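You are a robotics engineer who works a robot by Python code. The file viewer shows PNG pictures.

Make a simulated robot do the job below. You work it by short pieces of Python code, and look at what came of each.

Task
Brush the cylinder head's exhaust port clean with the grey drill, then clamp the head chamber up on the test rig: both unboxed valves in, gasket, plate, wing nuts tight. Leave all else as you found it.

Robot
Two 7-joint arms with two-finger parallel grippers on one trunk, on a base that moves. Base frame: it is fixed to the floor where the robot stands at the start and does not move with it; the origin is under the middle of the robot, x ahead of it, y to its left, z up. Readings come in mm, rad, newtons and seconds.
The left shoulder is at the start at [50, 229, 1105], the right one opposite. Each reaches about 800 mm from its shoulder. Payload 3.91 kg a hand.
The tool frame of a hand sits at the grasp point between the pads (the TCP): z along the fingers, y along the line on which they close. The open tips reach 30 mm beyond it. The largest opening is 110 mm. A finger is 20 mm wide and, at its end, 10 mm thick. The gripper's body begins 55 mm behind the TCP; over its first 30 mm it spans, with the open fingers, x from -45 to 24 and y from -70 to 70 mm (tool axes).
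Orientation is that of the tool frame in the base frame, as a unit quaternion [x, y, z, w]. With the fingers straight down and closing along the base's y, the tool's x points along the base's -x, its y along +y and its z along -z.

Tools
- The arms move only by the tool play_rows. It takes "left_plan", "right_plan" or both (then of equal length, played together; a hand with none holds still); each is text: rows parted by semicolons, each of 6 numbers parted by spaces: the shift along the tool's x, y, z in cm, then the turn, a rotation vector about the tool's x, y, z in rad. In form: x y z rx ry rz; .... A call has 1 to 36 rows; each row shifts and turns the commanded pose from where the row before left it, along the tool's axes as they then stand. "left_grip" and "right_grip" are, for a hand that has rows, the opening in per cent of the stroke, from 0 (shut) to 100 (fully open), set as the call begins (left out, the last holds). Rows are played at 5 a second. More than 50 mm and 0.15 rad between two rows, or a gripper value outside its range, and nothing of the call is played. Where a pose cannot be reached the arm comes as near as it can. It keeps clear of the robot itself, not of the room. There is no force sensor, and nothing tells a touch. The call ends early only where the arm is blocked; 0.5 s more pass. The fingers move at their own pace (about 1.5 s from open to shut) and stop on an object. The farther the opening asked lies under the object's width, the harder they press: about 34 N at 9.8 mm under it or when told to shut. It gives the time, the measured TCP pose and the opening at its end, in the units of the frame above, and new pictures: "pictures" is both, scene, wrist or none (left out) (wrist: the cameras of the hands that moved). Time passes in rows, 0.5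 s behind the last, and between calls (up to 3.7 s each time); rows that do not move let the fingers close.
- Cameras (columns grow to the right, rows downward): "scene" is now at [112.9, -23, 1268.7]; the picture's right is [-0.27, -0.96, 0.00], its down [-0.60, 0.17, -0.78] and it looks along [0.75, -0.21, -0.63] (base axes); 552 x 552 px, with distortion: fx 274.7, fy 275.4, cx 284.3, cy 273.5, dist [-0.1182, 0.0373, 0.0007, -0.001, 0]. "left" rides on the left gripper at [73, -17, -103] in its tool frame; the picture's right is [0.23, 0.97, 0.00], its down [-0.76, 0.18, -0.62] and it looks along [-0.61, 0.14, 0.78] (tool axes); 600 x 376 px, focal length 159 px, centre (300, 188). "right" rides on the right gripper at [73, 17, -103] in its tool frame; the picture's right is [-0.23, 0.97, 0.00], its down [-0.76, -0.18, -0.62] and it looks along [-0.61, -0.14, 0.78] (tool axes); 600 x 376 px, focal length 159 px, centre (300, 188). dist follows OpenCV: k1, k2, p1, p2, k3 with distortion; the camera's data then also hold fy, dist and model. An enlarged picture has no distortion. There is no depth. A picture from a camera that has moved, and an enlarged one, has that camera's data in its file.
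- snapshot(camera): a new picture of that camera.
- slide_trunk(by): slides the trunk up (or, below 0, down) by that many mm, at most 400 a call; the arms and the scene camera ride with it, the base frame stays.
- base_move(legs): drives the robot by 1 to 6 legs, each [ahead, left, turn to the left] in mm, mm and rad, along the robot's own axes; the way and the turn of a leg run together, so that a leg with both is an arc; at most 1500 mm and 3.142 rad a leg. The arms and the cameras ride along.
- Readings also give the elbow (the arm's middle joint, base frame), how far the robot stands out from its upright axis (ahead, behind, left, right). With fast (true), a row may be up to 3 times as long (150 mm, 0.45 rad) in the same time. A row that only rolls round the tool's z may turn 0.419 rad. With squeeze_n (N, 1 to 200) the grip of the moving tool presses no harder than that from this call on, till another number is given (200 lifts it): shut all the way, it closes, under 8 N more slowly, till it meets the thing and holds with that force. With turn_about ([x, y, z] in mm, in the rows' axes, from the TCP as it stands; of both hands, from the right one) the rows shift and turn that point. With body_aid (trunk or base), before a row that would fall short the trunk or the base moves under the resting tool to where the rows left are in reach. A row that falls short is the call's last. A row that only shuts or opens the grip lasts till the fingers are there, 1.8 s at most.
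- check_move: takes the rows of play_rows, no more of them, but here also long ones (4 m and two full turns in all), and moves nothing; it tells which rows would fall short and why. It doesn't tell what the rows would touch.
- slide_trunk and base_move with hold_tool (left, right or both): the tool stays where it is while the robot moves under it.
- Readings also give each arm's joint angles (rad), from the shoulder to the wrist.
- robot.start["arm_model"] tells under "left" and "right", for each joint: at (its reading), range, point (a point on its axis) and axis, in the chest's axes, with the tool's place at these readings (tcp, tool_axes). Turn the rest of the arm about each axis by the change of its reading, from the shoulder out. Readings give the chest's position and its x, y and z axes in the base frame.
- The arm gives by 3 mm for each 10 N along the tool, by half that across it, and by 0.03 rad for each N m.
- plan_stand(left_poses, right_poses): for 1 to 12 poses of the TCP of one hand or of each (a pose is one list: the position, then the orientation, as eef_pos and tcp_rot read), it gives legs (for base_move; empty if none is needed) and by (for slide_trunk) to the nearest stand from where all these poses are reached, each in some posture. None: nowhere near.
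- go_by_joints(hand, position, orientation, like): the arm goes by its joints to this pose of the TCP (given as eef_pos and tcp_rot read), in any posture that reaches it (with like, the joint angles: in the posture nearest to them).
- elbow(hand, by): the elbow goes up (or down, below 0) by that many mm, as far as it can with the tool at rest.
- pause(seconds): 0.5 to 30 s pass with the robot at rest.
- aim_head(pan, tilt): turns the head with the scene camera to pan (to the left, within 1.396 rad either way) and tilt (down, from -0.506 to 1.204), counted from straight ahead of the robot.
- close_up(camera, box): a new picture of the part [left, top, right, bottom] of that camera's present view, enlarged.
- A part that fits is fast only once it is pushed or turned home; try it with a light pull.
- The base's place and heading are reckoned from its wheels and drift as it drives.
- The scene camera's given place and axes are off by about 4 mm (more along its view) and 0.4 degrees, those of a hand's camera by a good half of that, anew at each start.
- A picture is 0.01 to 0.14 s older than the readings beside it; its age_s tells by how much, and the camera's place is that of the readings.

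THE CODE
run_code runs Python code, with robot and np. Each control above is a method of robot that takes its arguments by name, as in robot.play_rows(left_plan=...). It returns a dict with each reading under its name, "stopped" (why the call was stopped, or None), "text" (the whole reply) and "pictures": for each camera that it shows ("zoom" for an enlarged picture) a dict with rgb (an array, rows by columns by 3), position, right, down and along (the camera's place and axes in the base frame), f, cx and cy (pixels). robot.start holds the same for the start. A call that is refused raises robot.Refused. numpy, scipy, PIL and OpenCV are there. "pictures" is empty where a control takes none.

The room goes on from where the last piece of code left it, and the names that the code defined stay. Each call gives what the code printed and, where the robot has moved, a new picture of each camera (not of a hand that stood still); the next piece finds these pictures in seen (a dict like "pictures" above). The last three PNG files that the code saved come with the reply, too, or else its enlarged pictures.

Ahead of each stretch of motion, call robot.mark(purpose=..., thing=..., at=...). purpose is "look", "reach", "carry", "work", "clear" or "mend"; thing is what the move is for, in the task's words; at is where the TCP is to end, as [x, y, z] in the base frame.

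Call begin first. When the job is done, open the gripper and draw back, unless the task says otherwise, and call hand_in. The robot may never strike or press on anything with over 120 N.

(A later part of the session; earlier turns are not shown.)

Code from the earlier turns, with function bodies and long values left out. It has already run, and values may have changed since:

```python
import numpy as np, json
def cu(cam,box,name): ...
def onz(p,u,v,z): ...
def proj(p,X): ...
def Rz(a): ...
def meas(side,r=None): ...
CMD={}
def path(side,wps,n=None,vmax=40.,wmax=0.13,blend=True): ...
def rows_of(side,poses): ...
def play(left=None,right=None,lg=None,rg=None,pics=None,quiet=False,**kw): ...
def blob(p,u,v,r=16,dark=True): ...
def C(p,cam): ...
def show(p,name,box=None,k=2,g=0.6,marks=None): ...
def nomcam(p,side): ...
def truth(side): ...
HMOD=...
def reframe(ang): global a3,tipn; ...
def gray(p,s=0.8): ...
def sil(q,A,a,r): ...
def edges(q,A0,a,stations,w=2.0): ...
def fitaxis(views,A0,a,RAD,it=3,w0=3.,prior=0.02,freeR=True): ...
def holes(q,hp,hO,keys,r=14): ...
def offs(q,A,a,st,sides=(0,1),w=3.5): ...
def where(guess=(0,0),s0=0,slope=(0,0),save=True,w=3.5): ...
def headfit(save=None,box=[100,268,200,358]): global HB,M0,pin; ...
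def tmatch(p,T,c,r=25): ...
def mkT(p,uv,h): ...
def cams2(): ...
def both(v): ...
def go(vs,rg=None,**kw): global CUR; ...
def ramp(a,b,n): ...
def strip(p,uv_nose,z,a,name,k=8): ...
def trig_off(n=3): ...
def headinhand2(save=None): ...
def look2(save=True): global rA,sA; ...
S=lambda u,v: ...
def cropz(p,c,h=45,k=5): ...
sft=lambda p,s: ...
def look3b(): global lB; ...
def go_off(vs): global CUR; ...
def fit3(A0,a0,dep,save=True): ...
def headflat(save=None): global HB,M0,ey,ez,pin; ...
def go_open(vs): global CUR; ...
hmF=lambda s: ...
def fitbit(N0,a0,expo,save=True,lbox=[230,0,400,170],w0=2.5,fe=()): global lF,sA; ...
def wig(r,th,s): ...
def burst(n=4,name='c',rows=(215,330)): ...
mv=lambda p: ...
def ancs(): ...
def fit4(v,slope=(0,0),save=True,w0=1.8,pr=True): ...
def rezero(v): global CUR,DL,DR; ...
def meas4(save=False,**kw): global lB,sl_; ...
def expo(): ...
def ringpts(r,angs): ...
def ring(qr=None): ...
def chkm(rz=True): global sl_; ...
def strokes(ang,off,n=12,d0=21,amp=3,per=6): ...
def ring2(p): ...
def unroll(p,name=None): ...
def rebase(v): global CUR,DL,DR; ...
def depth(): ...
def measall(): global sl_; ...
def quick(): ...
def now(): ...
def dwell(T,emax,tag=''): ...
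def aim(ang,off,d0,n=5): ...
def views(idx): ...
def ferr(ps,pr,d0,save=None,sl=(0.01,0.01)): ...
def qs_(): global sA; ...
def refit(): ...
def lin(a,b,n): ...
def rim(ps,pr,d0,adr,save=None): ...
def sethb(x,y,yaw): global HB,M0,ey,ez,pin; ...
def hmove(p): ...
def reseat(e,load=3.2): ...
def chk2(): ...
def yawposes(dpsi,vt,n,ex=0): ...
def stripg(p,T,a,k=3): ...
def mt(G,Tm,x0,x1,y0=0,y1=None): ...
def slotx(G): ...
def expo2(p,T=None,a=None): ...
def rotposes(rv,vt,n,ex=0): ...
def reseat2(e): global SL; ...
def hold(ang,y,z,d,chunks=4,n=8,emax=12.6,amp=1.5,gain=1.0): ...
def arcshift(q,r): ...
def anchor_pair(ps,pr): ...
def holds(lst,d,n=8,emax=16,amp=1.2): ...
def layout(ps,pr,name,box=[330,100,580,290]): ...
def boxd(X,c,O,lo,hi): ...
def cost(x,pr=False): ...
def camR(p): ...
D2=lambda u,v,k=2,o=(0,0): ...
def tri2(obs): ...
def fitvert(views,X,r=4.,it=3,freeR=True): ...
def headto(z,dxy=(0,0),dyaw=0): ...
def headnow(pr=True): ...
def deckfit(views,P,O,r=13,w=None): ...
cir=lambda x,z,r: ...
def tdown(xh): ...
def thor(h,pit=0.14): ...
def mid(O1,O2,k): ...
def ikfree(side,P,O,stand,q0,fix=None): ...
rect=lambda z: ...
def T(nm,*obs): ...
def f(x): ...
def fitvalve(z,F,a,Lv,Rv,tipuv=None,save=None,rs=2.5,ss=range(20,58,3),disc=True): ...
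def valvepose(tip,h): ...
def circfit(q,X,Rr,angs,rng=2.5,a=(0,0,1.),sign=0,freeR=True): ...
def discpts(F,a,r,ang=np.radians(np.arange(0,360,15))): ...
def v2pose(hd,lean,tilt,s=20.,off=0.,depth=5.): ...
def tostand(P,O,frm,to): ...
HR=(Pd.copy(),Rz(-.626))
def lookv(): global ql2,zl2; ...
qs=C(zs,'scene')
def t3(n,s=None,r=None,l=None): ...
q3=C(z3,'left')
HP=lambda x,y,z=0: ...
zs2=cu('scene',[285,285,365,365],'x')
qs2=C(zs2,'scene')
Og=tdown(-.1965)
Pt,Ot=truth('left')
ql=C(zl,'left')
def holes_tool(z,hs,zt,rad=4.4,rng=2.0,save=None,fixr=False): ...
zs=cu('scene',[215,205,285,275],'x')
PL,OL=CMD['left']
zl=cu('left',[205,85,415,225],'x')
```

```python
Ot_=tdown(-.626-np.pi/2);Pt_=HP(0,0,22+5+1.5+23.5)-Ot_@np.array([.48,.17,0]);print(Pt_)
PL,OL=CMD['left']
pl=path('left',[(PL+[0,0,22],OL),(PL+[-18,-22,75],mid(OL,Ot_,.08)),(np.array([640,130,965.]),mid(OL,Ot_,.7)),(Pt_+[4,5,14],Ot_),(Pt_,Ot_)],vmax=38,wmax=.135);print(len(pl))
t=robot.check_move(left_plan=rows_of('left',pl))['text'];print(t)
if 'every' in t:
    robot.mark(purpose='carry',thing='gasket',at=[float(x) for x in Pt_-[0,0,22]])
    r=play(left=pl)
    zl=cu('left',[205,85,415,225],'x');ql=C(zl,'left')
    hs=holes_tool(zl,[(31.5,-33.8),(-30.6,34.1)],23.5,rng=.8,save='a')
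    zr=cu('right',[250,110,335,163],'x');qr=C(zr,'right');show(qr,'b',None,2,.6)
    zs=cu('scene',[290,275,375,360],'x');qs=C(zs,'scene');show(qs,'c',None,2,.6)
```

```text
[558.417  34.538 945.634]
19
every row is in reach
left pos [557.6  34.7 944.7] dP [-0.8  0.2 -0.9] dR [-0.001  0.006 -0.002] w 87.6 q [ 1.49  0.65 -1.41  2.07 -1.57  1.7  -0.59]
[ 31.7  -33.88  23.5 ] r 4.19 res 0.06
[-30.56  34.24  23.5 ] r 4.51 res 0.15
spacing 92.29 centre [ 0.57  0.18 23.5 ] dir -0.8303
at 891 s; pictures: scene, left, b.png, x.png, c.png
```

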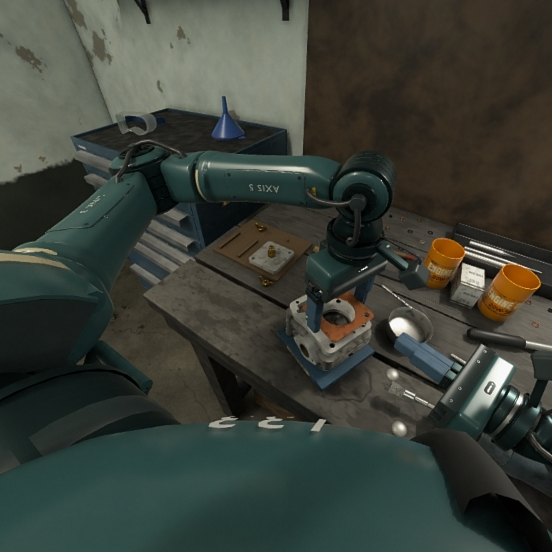

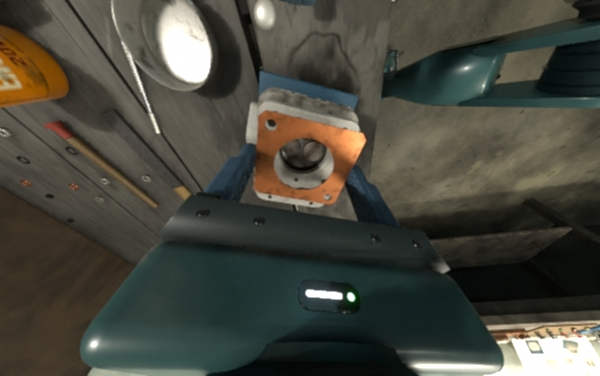

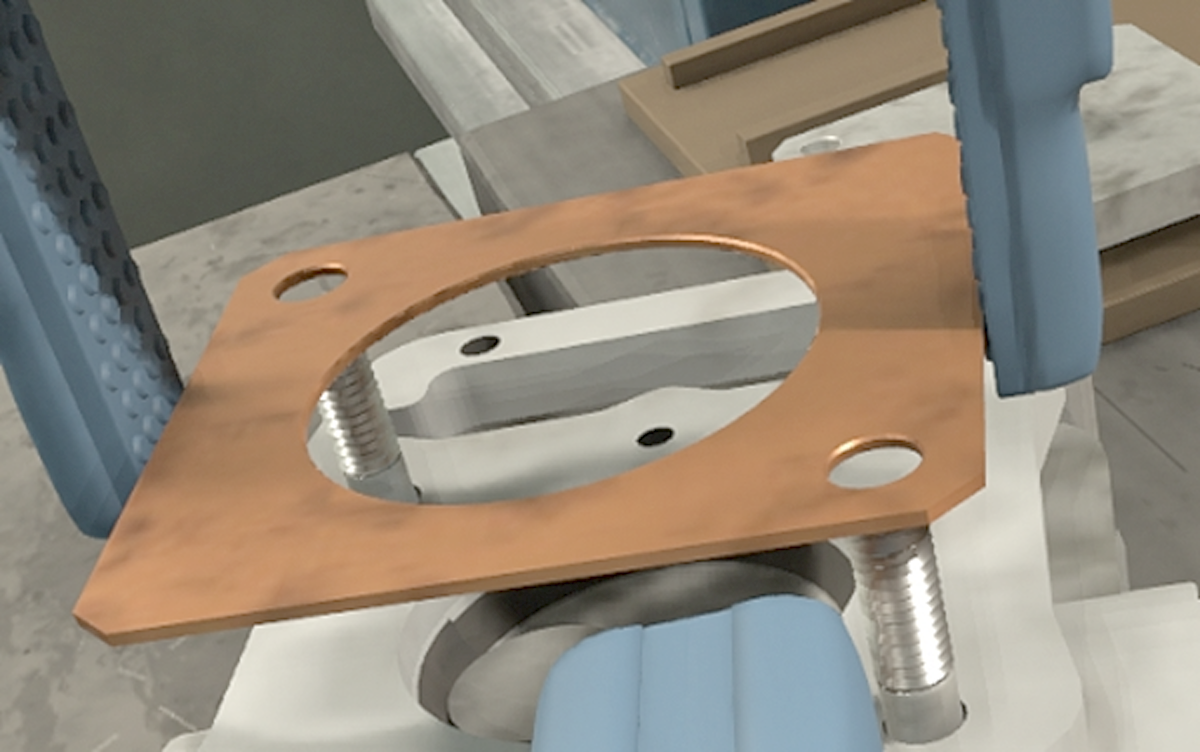

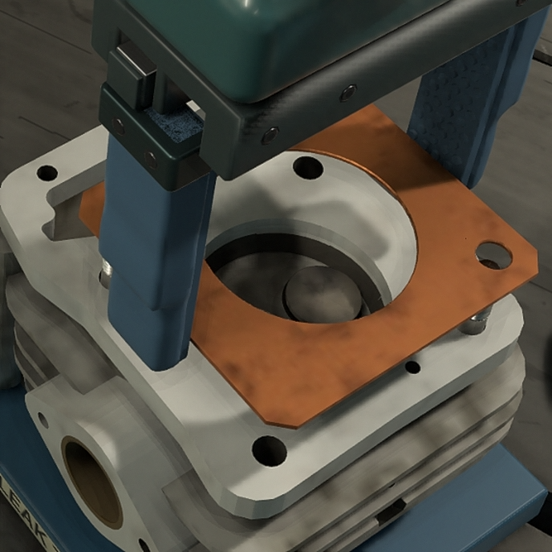

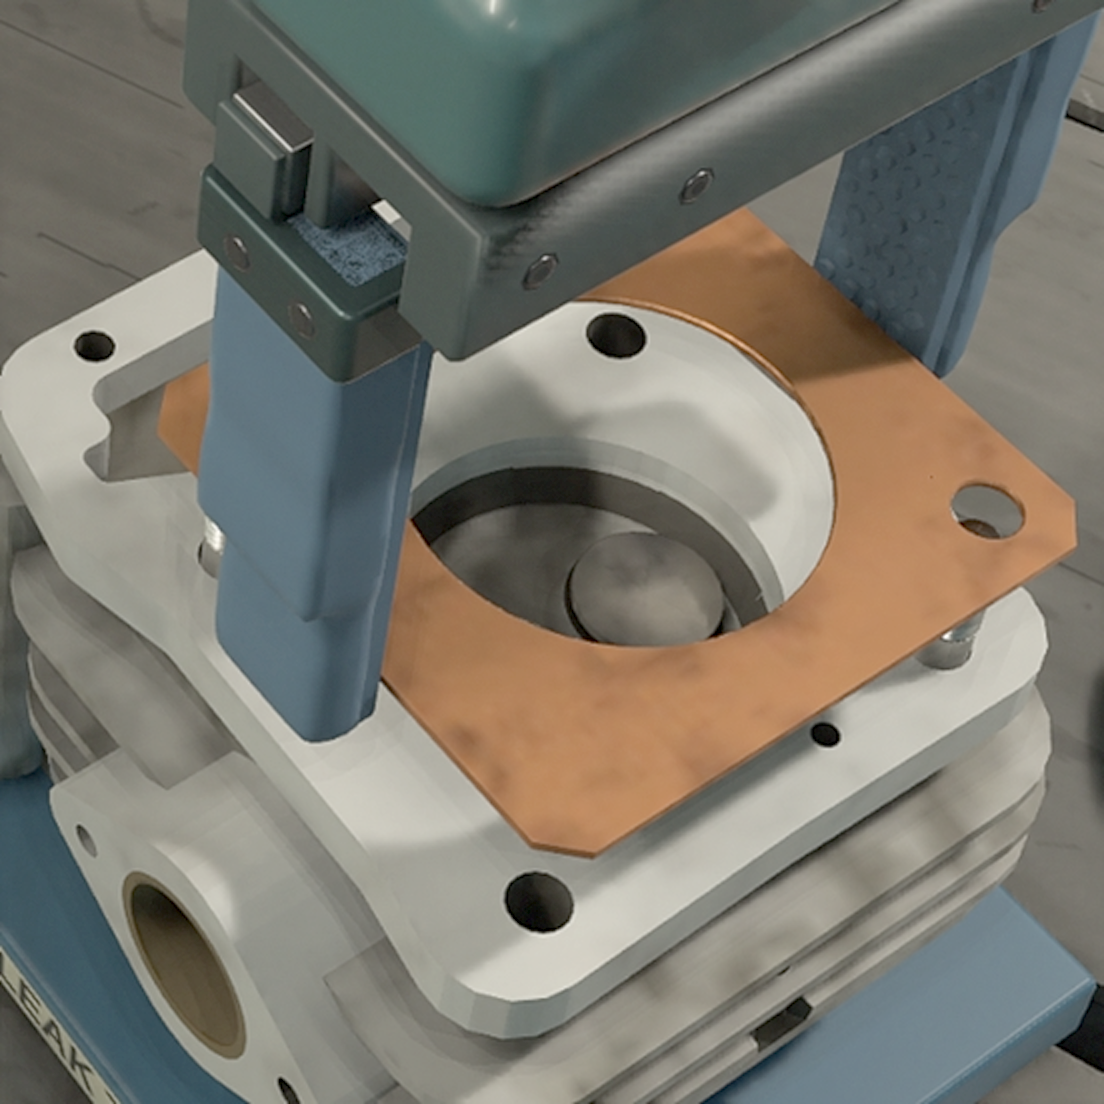

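```python
def rel_fit(views,gz,gh,name=None):
    """views: (zoom, cam, deck keys, part holes). Deck pose per camera, part holes relative to it"""
    res=[]
    for z,cam,ks,hk in views:
        q=C(z,cam);Pd,Od,e=deckfit([(z,q,ks)],*HR,r=14,w=np.array([0,0,30,300,300,300.]));res.append((q,Pd,Od));print(cam,(Pd-HR[0]).round(2),'e %.2f'%e)
    return res
zb=cu('left',[255,112,290,138],'x');qb=C(zb,'left');show(qb,'a',None,2,.5,[discpts(HP(34,-31,22),[0,0,1.],3.1)])
zc=cu('left',[268,135,345,208],'x');qc=C(zc,'left');show(qc,'b',None,2,.5,[discpts(HP(-34,31,22),[0,0,1.],3.1),discpts(HP(0,0,0),[0,0,1.],26),np.array([HP(0,36)])])
Pt,Ot=truth('left');print(Pt,[Pt+Ot@h for h in hs],HP(34,-31),HP(-34,31))
for k in ('sn','mid'):
    u=proj(qr,HP(*HMOD[k]));b=blob(zr,*u,14);print('right',k,onz(qr,b[0],b[1],893.6)-HP(*HMOD[k]))
for k in ('sn','fl','nr','tiny'):
    u=proj(qs,HP(*HMOD[k]));print(u);b=blob(qs,*u,20);print('scene',k,onz(qs,b[0],b[1],893.6)-HP(*HMOD[k]))
```

```text
[558.268  34.791 944.087] [array([566.772, -10.716, 920.384]), array([548.33 ,  79.71 , 920.801])] [567.388 -10.794 893.634] [548.608  79.291 893.634]
right sn [ 0.441  2.027 -0.034]
right mid [-0.646 -1.104 -0.034]
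[ 49.927 171.766]
scene sn [-0.638  0.702 -0.034]
[310.797 166.187]
scene fl [-0.736  0.731 -0.034]
[272.538 449.685]
scene nr [-0.542  0.77  -0.034]
[415.752 365.814]
scene tiny [-0.49   2.034 -0.034]
at 891 s; pictures: a.png, x.png, b.png
```

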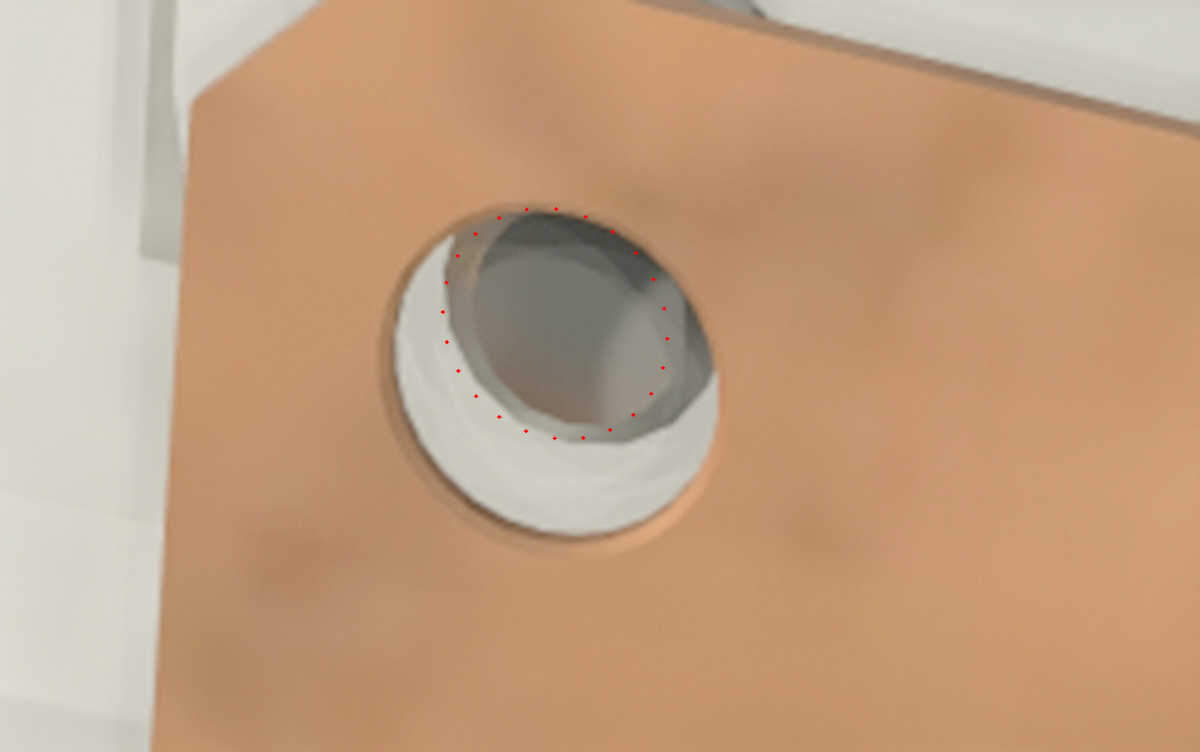

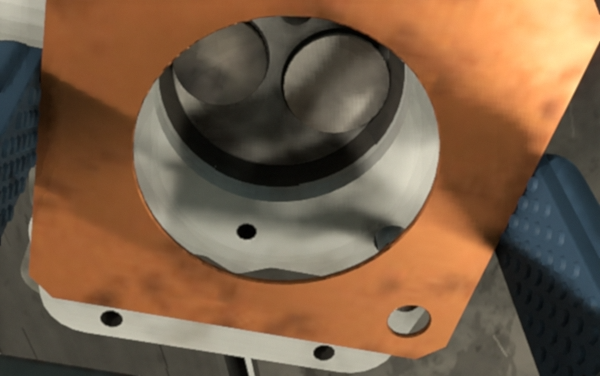

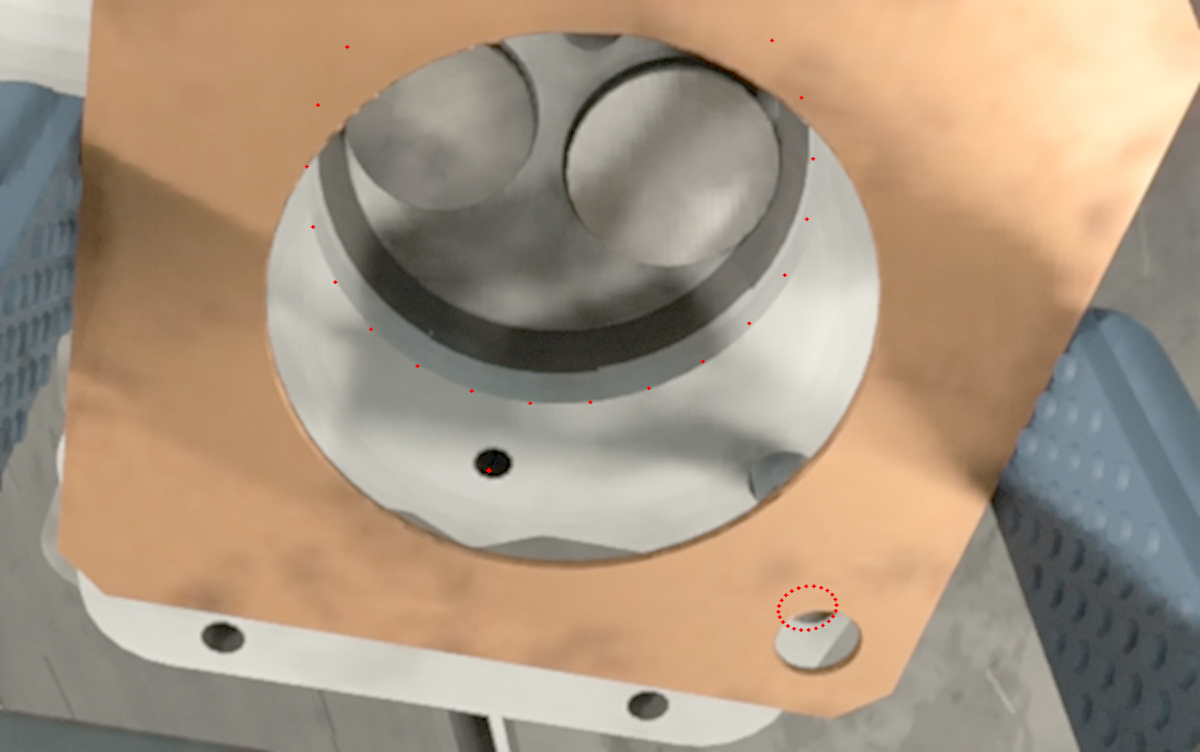

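```python
SB=onz(qb,*D2(579,316),915.5);print(SB,Pt+Ot@hs[0])
dm=onz(qc,*D2(493,463),893.6)-HP(0,36);print('mid',dm,[onz(qc,*D2(*u),893.6)-HP(*HMOD[k]) for k,u in (('sf',(223,637)),('sn',(648,705)))])
print(circfit(qc,HP(0,0),26,np.arange(0,120,8),1.2)[:3],HR[0])
e_=onz(qc,*D2(813,622.5),915.5);d=e_-np.array(qc['position']);d[2]=0;d/=np.linalg.norm(d);print('A approx',e_-3.1*d,Pt+Ot@hs[1])
# earlier left picture with both studs free
for k,u in (('A',(475,436)),('B',(842,187))): print(k,onz(q3,*D2(*u),915.5))
```

```text
[566.69 -10.71 915.5 ] [566.772 -10.716 920.384]
mid [-0.88  -0.676 -0.034] [array([-1.404, -0.886, -0.034]), array([-0.87 , -1.016, -0.034])]
(array([557.505,  33.954, 893.634]), np.float64(26.32874687970129), np.float64(0.037337037561025466)) [557.998  34.249 893.634]
A approx [548.217  78.593 915.5  ] [548.33   79.71  920.801]
A [548.377  79.044 915.5  ]
B [567.503 -11.39  915.5  ]
at 891 s; pictures: none, as the robot has not moved
```

```python
PL,OL=CMD['left']
r=play(left=path('left',[(PL+[-.25,-.4,-8.5],OL)],n=4))
zl=cu('left',[205,85,415,225],'x');ql=C(zl,'left')
hs2=holes_tool(zl,[(31.5,-33.8),(-30.6,34.1)],23.5,rng=.8,save='a')
zr=cu('right',[250,110,335,163],'x');qr=C(zr,'right');show(qr,'b',None,2,.6)
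```

```text
left pos [558.5  34.8 936.1] dP [ 0.3  0.7 -1. ] dR [-0.003 -0.004 -0.001] w 87.6 q [ 1.47  0.65 -1.43  2.08 -1.6   1.68 -0.58]
[ 31.07 -33.97  23.5 ] r 4.34 res 0.08
[-31.48  34.73  23.5 ] r 4.49 res 0.24
spacing 92.91 centre [-0.2   0.38 23.5 ] dir -0.8322
at 893 s; pictures: scene, left, a.png, x.png, b.png
```

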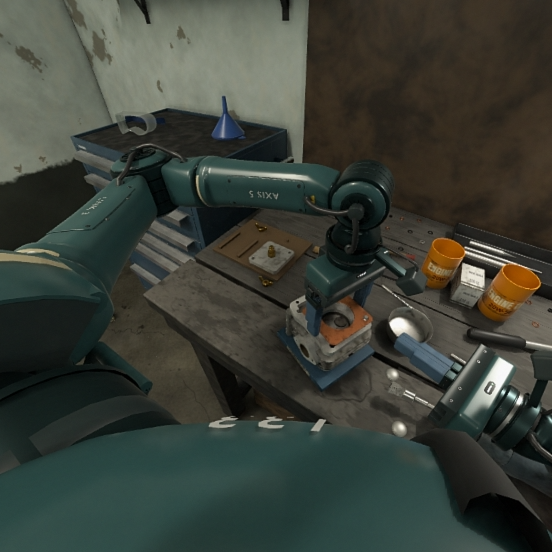

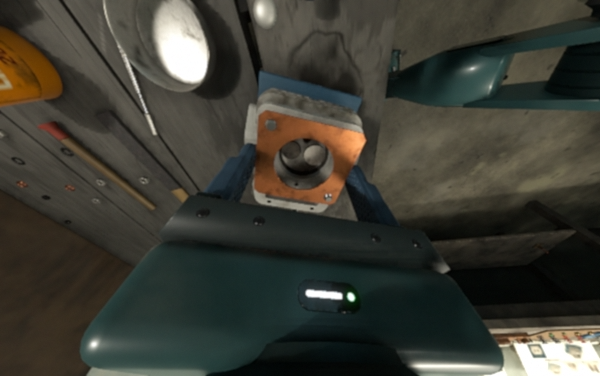

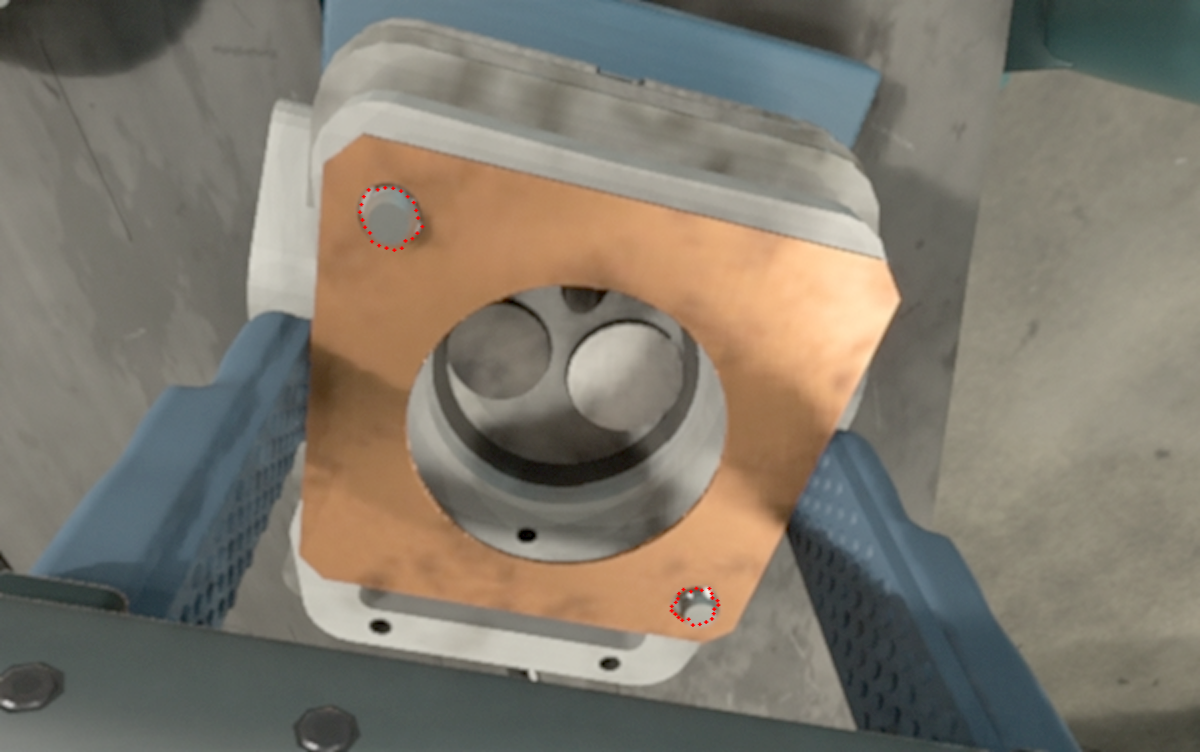

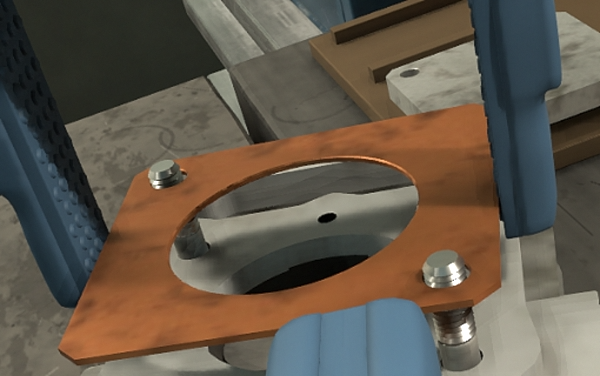

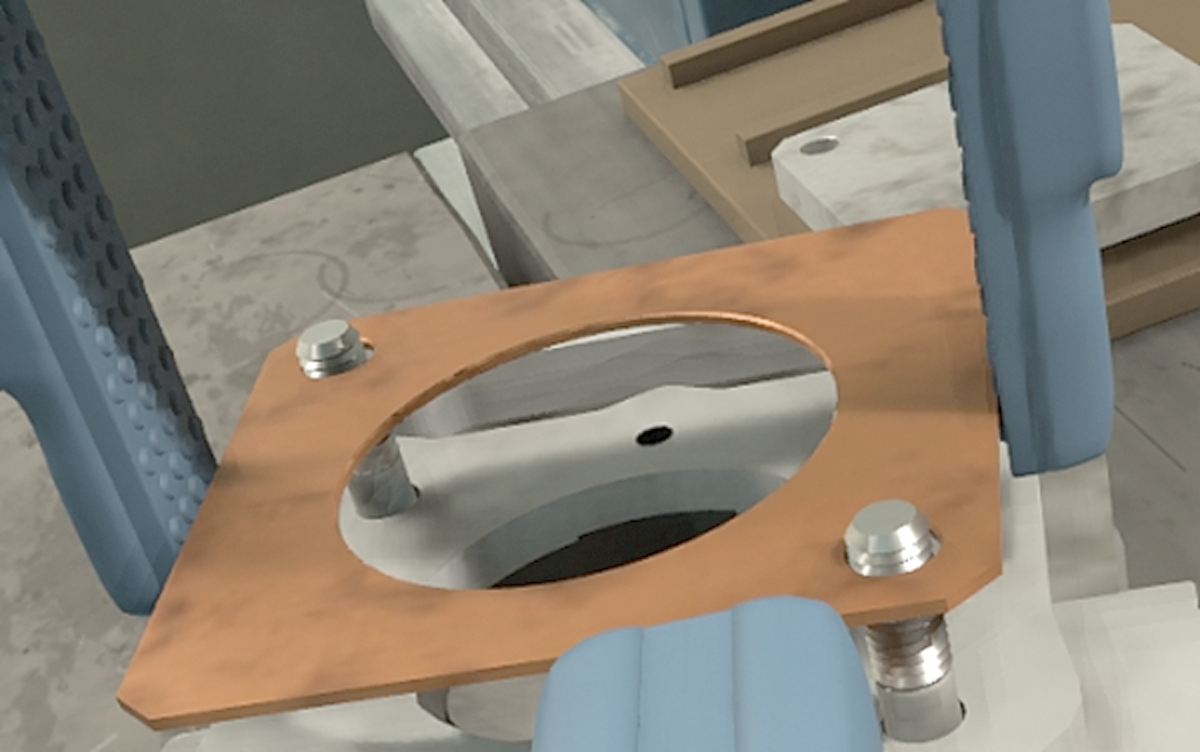

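```python
PL,OL=CMD['left']
r=play(left=path('left',[(PL+[-.35,.15,-12.5],OL)],n=4))
zr=cu('right',[250,110,335,163],'x');qr=C(zr,'right');show(qr,'a',None,2,.6)
robot.mark(purpose='clear',thing='gasket',at=[float(x) for x in CMD['left'][0]])
r=play(left=[CMD['left']],lg=91,squeeze_n=200)
zr=cu('right',[250,115,335,168],'x');qr=C(zr,'right');show(qr,'b',None,2,.6)
```

```text
left pos [556.6  34.8 923.1] dP [-1.2  0.5 -1.5] dR [-0.     0.004  0.   ] w 87.6 q [ 1.45  0.65 -1.44  2.08 -1.62  1.66 -0.59]
left pos [556.6  34.9 923.1] dP [-1.2  0.6 -1.5] dR [-0.     0.004  0.   ] w 99.6 q [ 1.45  0.65 -1.44  2.08 -1.63  1.66 -0.59]
at 895 s; pictures: scene, left, a.png, x.png, b.png
```

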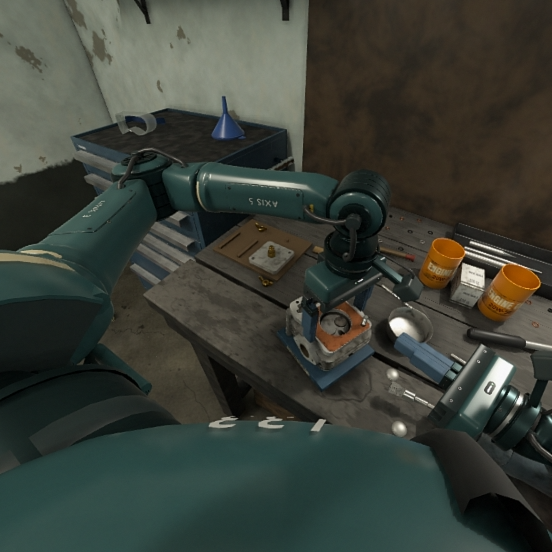

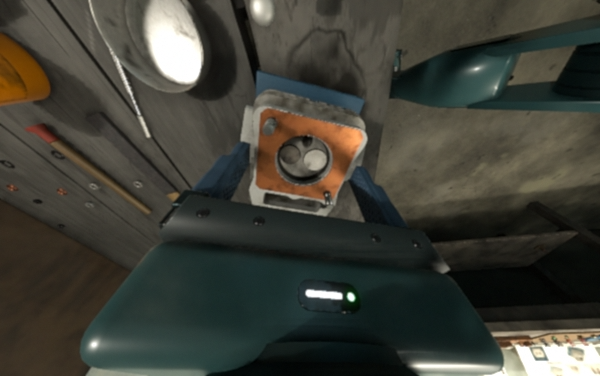

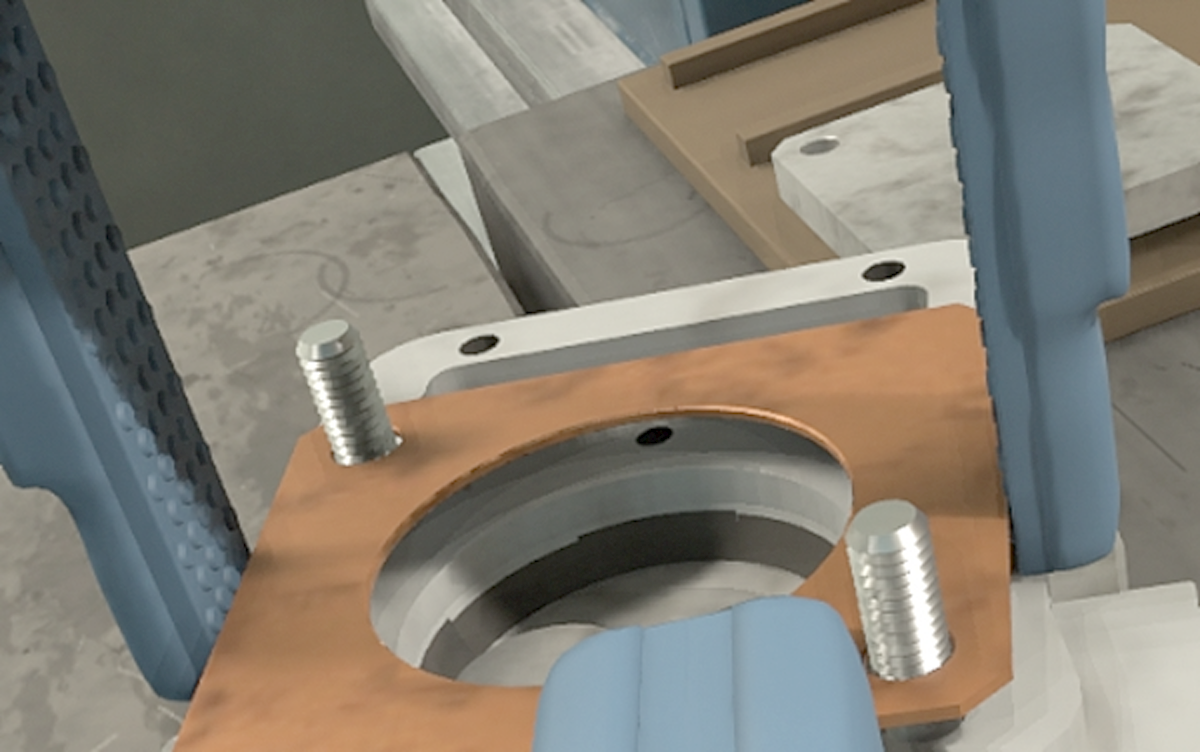

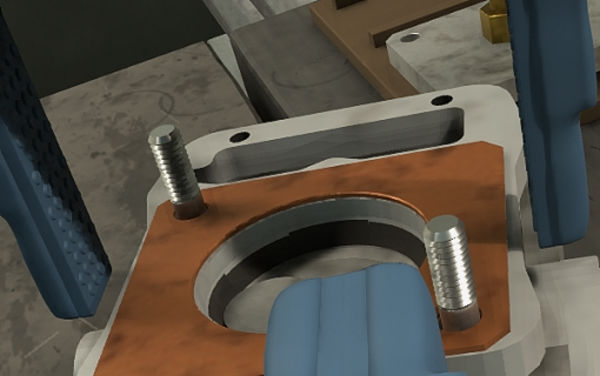

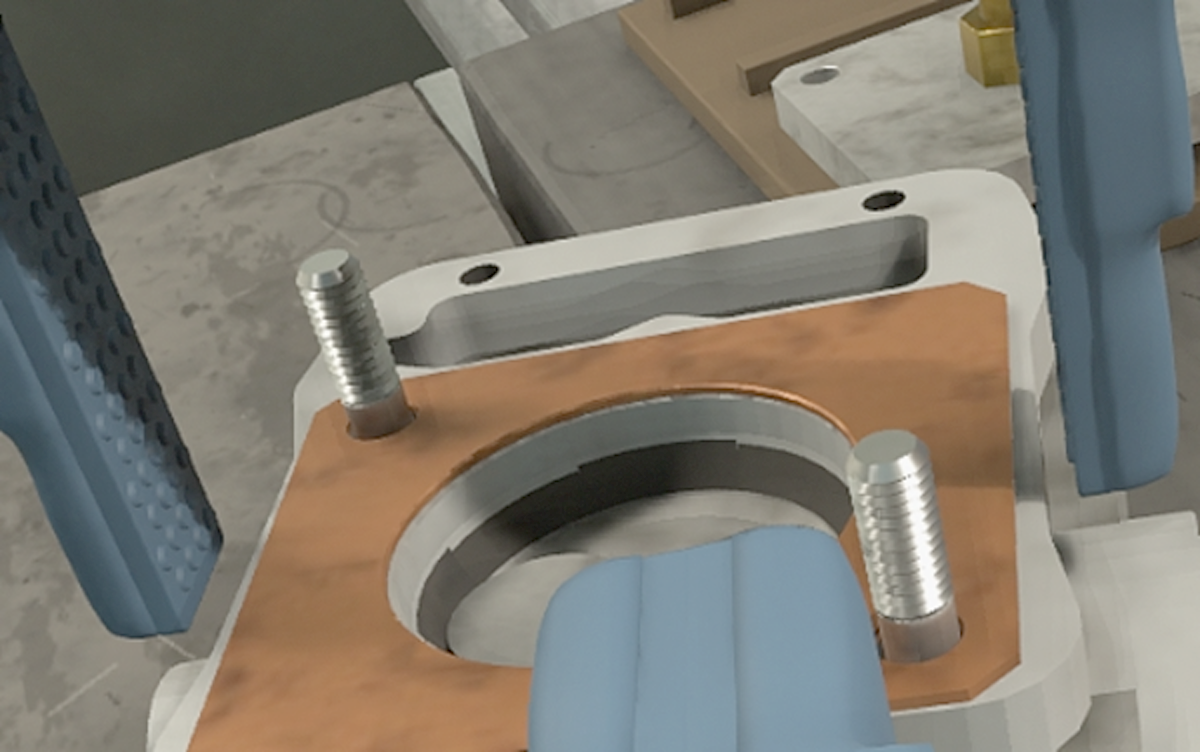

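```python
zl=cu('left',[205,85,415,225],'x');ql=C(zl,'left');Pt,Ot=truth('left')
for k in ((34,-31),(-34,31)):
    X,Rr,e,pts=circfit(ql,HP(*k,21.9)+[-.5,-.3,0],3.1,np.arange(0,360,20),.9);print(X,Rr,e,Ot.T@(X-Pt))
print(Pt)
PC=np.array([749.3,230.6,826.]);HPL=-.231-np.pi/2
Pg=PC+[0,0,18.5];Og=tdown(HPL)
PL,OL=CMD['left']
pl=path('left',[(PL+[0,0,30],OL),(PL+[45,45,40],mid(OL,Og,.25)),(Pg+[-25,-25,75],Og),(Pg+[0,0,42],Og)],vmax=38);print(len(pl))
t=robot.check_move(left_plan=rows_of('left',pl))['text'];print(t)
if 'every' in t:
    robot.mark(purpose='reach',thing='plate',at=[float(x) for x in Pg])
    r=play(left=pl)
    zl=cu('left',[225,90,425,215],'x');ql=C(zl,'left');Pt,Ot=truth('left');print(Pt)
    hs=holes_tool(zl,[(31,-34),(-31,34)],Pt[2]-826,rng=2.5,save='a')
```

```text
[567.113 -10.342 915.534] 4.05045661946539 0.19613438791525512 [ 32.59  -33.952   8.621]
[548.335  79.344 915.534] 4.048404379092358 0.10559158203198064 [-29.216  33.695   8.578]
[558.633  35.955 924.129]
11
every row is in reach
left pos [747.6 229.7 884.6] dP [-1.7 -0.9 -1.9] dR [-0.002  0.006  0.   ] w 99.6 q [ 1.4   0.92 -1.42  1.43 -1.67  1.57 -1.11]
[749.424 229.672 884.169]
[ 30.95 -34.32  58.17] r 4.18 res 0.06
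[-30.92  32.81  58.17] r 4.30 res 0.11
spacing 91.29 centre [ 0.02 -0.76 58.17] dir -0.8261
at 898 s; pictures: scene, left, x.png, a.png
```

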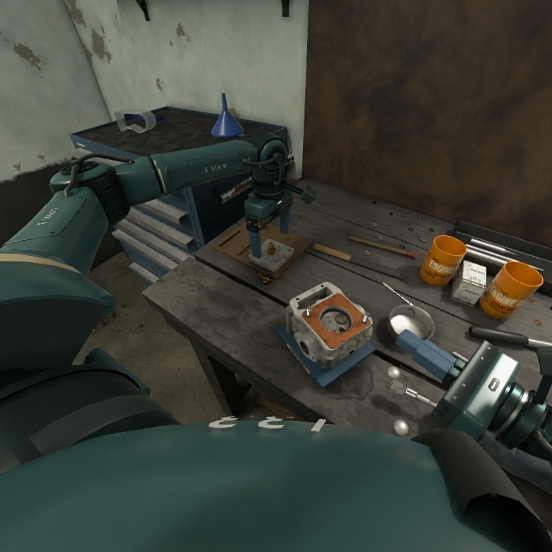

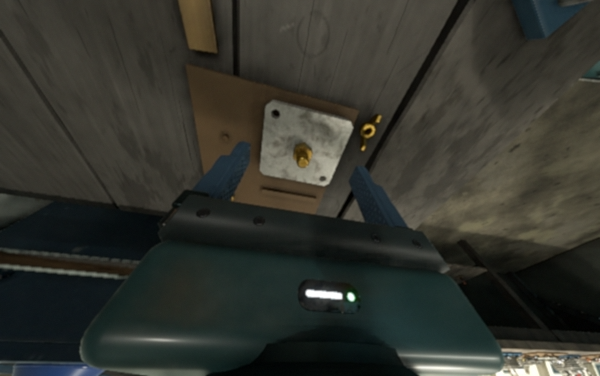

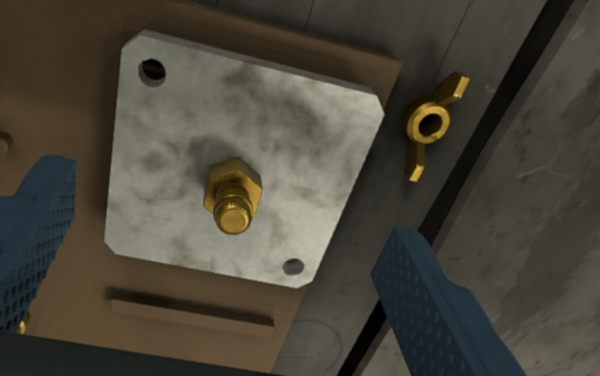

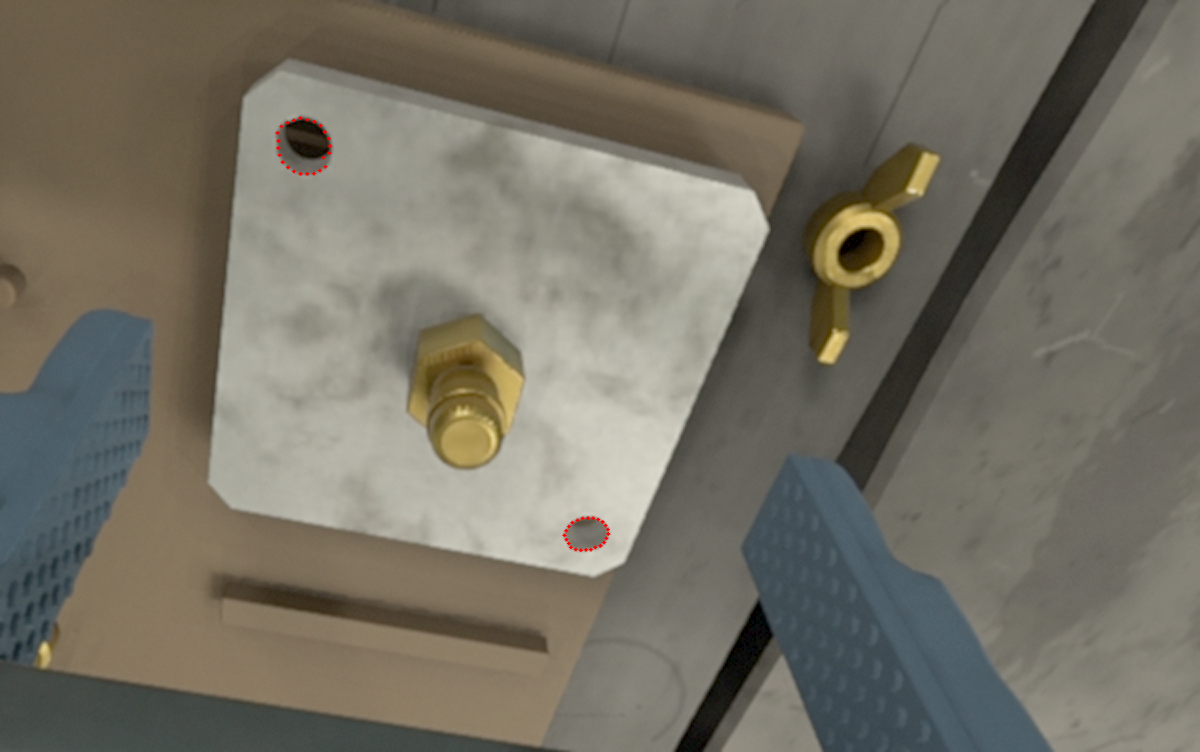

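```python
nB_l=cu('left',[345,105,405,160],'nB');nB_pose=(Pt,Ot);qnB=C(nB_l,'left')
w_=onz(ql,*D2(828,355),818);print(Ot.T@(w_-Pt),onz(ql,*D2(862,246),808.5))
PL,OL=CMD['left'];Og=tdown(HPL-.005)
r=play(left=path('left',[(PL+Ot@np.array([-.55,-.9,0])+[0,0,-39.6],Og)],n=6),lg=88)
zl=cu('left',[205,85,415,225],'x');Pt,Ot=truth('left');print(Pt)
hs=holes_tool(zl,[(31,-34),(-31,34)],19.8,rng=2.5,save='a')
```

```text
[13.943 67.774 66.555] [674.671 214.043 808.5  ]
left pos [751.5 231.1 846.3] dP [ 1.2  0.2 -0.6] dR [-0.001  0.004 -0.005] w 96.6 q [ 1.34  0.91 -1.44  1.4  -1.7   1.5  -1.13]
[751.241 232.397 847.76 ]
[ 34.22 -32.25  19.8 ] r 3.47 res 0.23
[-30.56  35.37  19.8 ] r 6.79 res 0.16
spacing 93.64 centre [ 1.83  1.56 19.8 ] dir -0.8068
at 900 s; pictures: scene, left, nB.png, x.png, a.png
```

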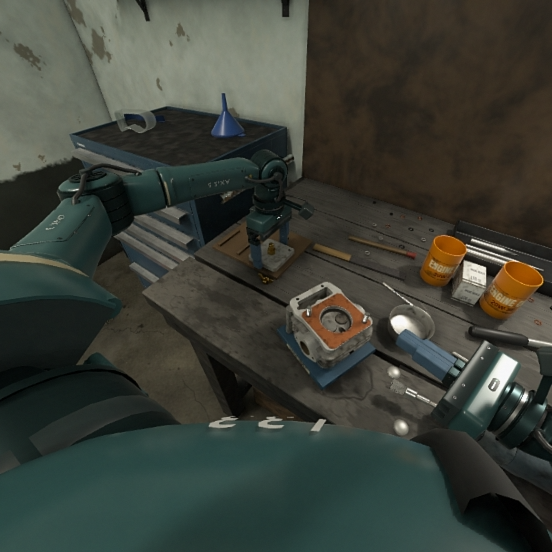

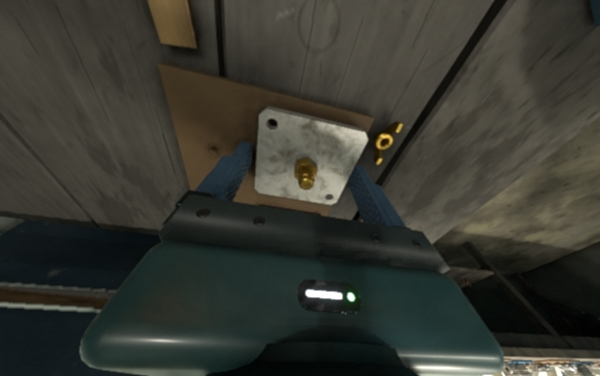

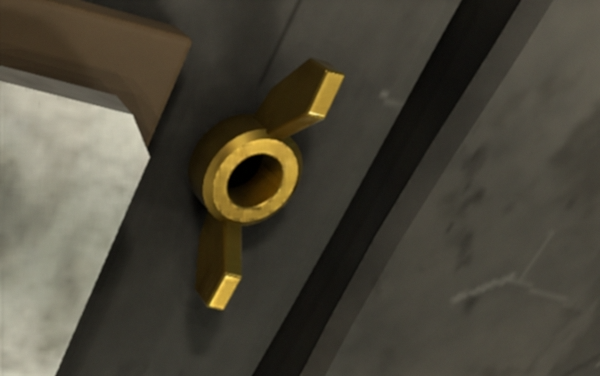

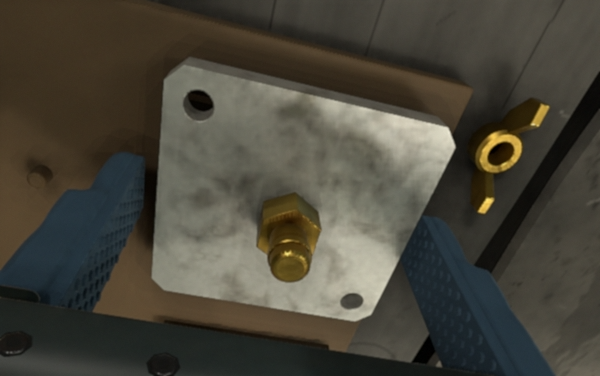

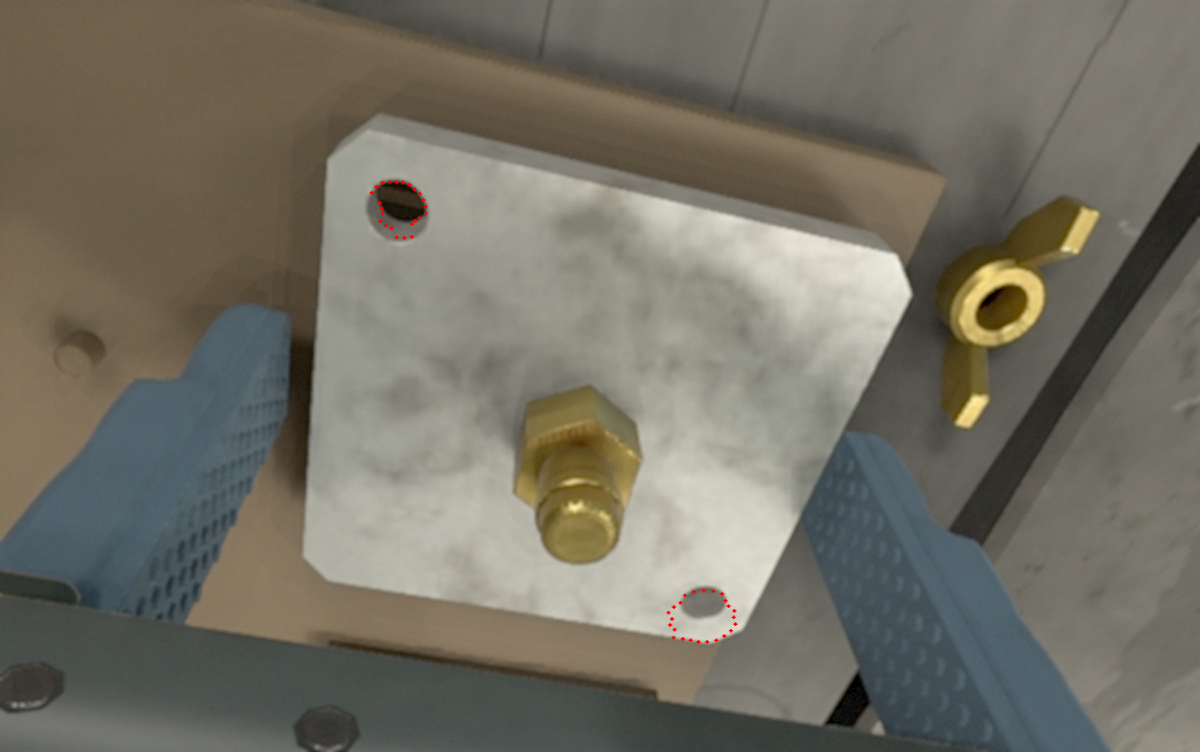

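```python
nB_l2=cu('left',[355,110,415,170],'nB2');qnB2=C(nB_l2,'left')
PL,OL=CMD['left']
r=play(left=[(PL,OL)]*3,lg=0,squeeze_n=34)
zl=cu('left',[205,85,415,225],'x');Pt,Ot=truth('left');print(Pt)
def holes2(z,guess,save=None,rng=.7,rad=4.4):
    q=C(nomcam(z,'left'),'left');zt=guess[0][2]
    for it in range(2):
        fs=[circfit(q,[g[0],g[1],zt],rad,np.arange(0,360,15),rng if it==0 else .5) for g in guess];d=np.linalg.norm(fs[0][0]-fs[1][0]);c=np.array(q['position'])
        guess=[c+(f[0]-c)*92.02/d for f in fs];zt=guess[0][2]
    print([g.round(2) for g in guess],['r %.2f e %.2f'%f[1:3] for f in fs],'centre',((guess[0]+guess[1])/2).round(2),'dir %.4f'%np.arctan2(*(guess[0]-guess[1])[1::-1]))
    if save: show(q,save,None,2,.6,[f[3] for f in fs])
    return guess
hs=holes2(zl,[(33,-34,22.3),(-29,34,22.3)],'a',rng=1.0)
```

```text
left pos [751.4 231.2 846.2] dP [ 1.1  0.3 -0.7] dR [-0.001  0.004 -0.007] w 87.7 q [ 1.34  0.91 -1.44  1.4  -1.7   1.5  -1.13]
[751.092 232.505 847.665]
[array([ 32.87, -33.93,  22.32]), array([-29.11,  34.08,  22.32])] ['r 4.25 e 0.04', 'r 4.39 e 0.08'] centre [ 1.88  0.07 22.32] dir -0.8318
at 901 s; pictures: scene, left, nB2.png, x.png, a.png
```

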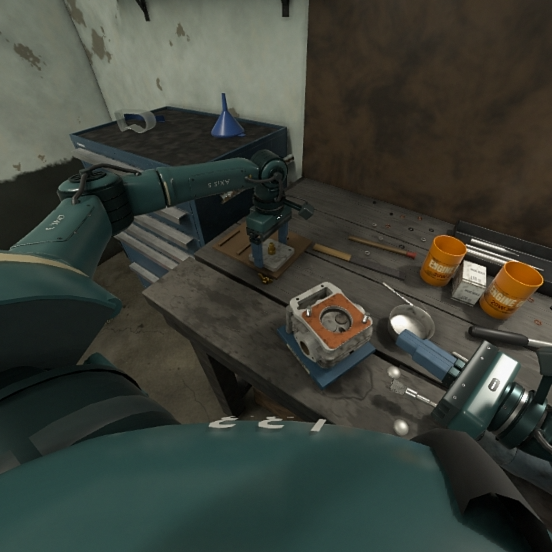

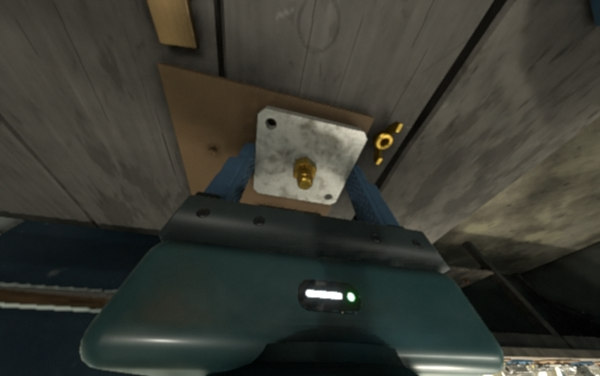

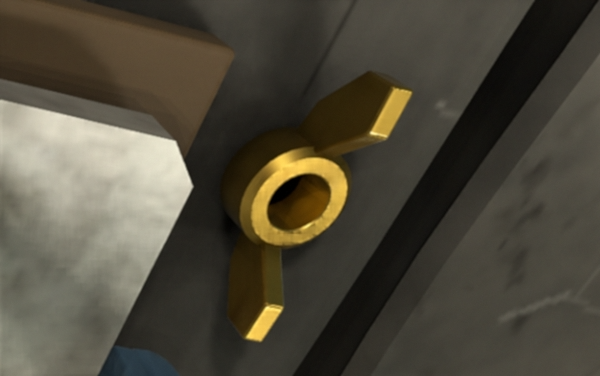

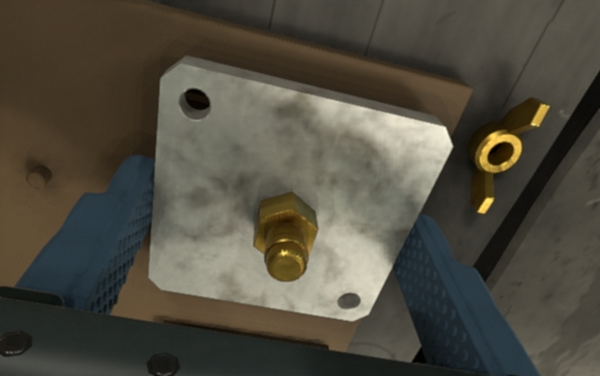

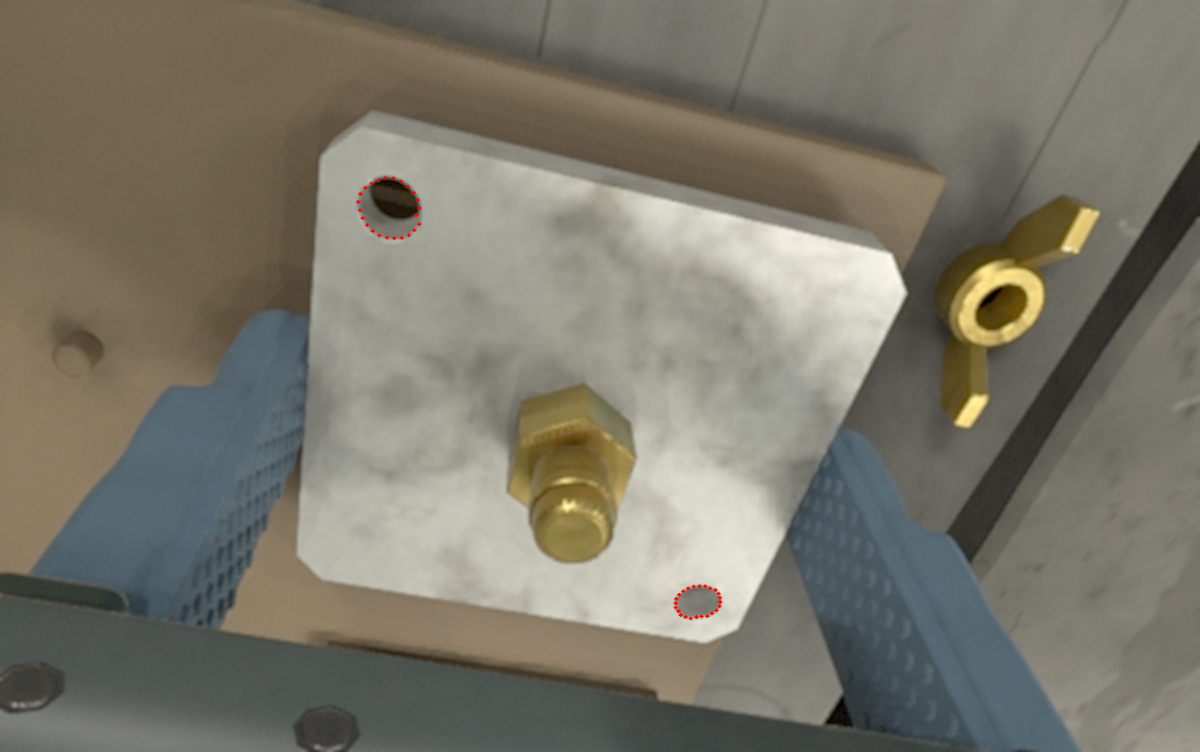

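```python
Ot_=tdown(-.626-np.pi/2);Pt_=np.array([557.6,34.2,953.5])-Ot_@np.array([1.88,.07,0]);print(Pt_)
PL,OL=CMD['left']
pl=path('left',[(PL+[0,0,25],OL),(PL+[-25,-25,90],mid(OL,Ot_,.15)),(np.array([635,115,970.]),mid(OL,Ot_,.65)),(Pt_+[6,6,14],Ot_),(Pt_,Ot_)],vmax=34,wmax=.135);print(len(pl))
t=robot.check_move(left_plan=rows_of('left',pl))['text'];print(t)
if 'every' in t:
    robot.mark(purpose='carry',thing='plate',at=[float(x) for x in Pt_-[0,0,25]])
    r=play(left=pl)
    zl=cu('left',[205,85,415,225],'x');ql=C(zl,'left');Pt,Ot=truth('left');print(Pt)
    hs=holes2(zl,hs,'a')
    zb=cu('left',[255,108,290,134],'x');qb=C(zb,'left');show(qb,'b',None,2,.5)
    zr=cu('right',[250,110,335,163],'x');qr=C(zr,'right');show(qr,'c',None,2,.6)
```

```text
[558.758  35.682 953.5  ]
13
every row is in reach
left pos [560.3  35.6 953.7] dP [ 1.5 -0.1  0.2] dR [ 0.004  0.004 -0.001] w 87.7 q [ 1.52  0.64 -1.39  2.06 -1.54  1.73 -0.59]
[560.179  35.992 953.603]
[array([ 33.05, -34.11,  21.87]), array([-28.78,  34.05,  21.87])] ['r 4.35 e 0.03', 'r 4.17 e 0.08'] centre [ 2.13 -0.03 21.87] dir -0.8340
at 904 s; pictures: scene, left, b.png, x.png, c.png
```

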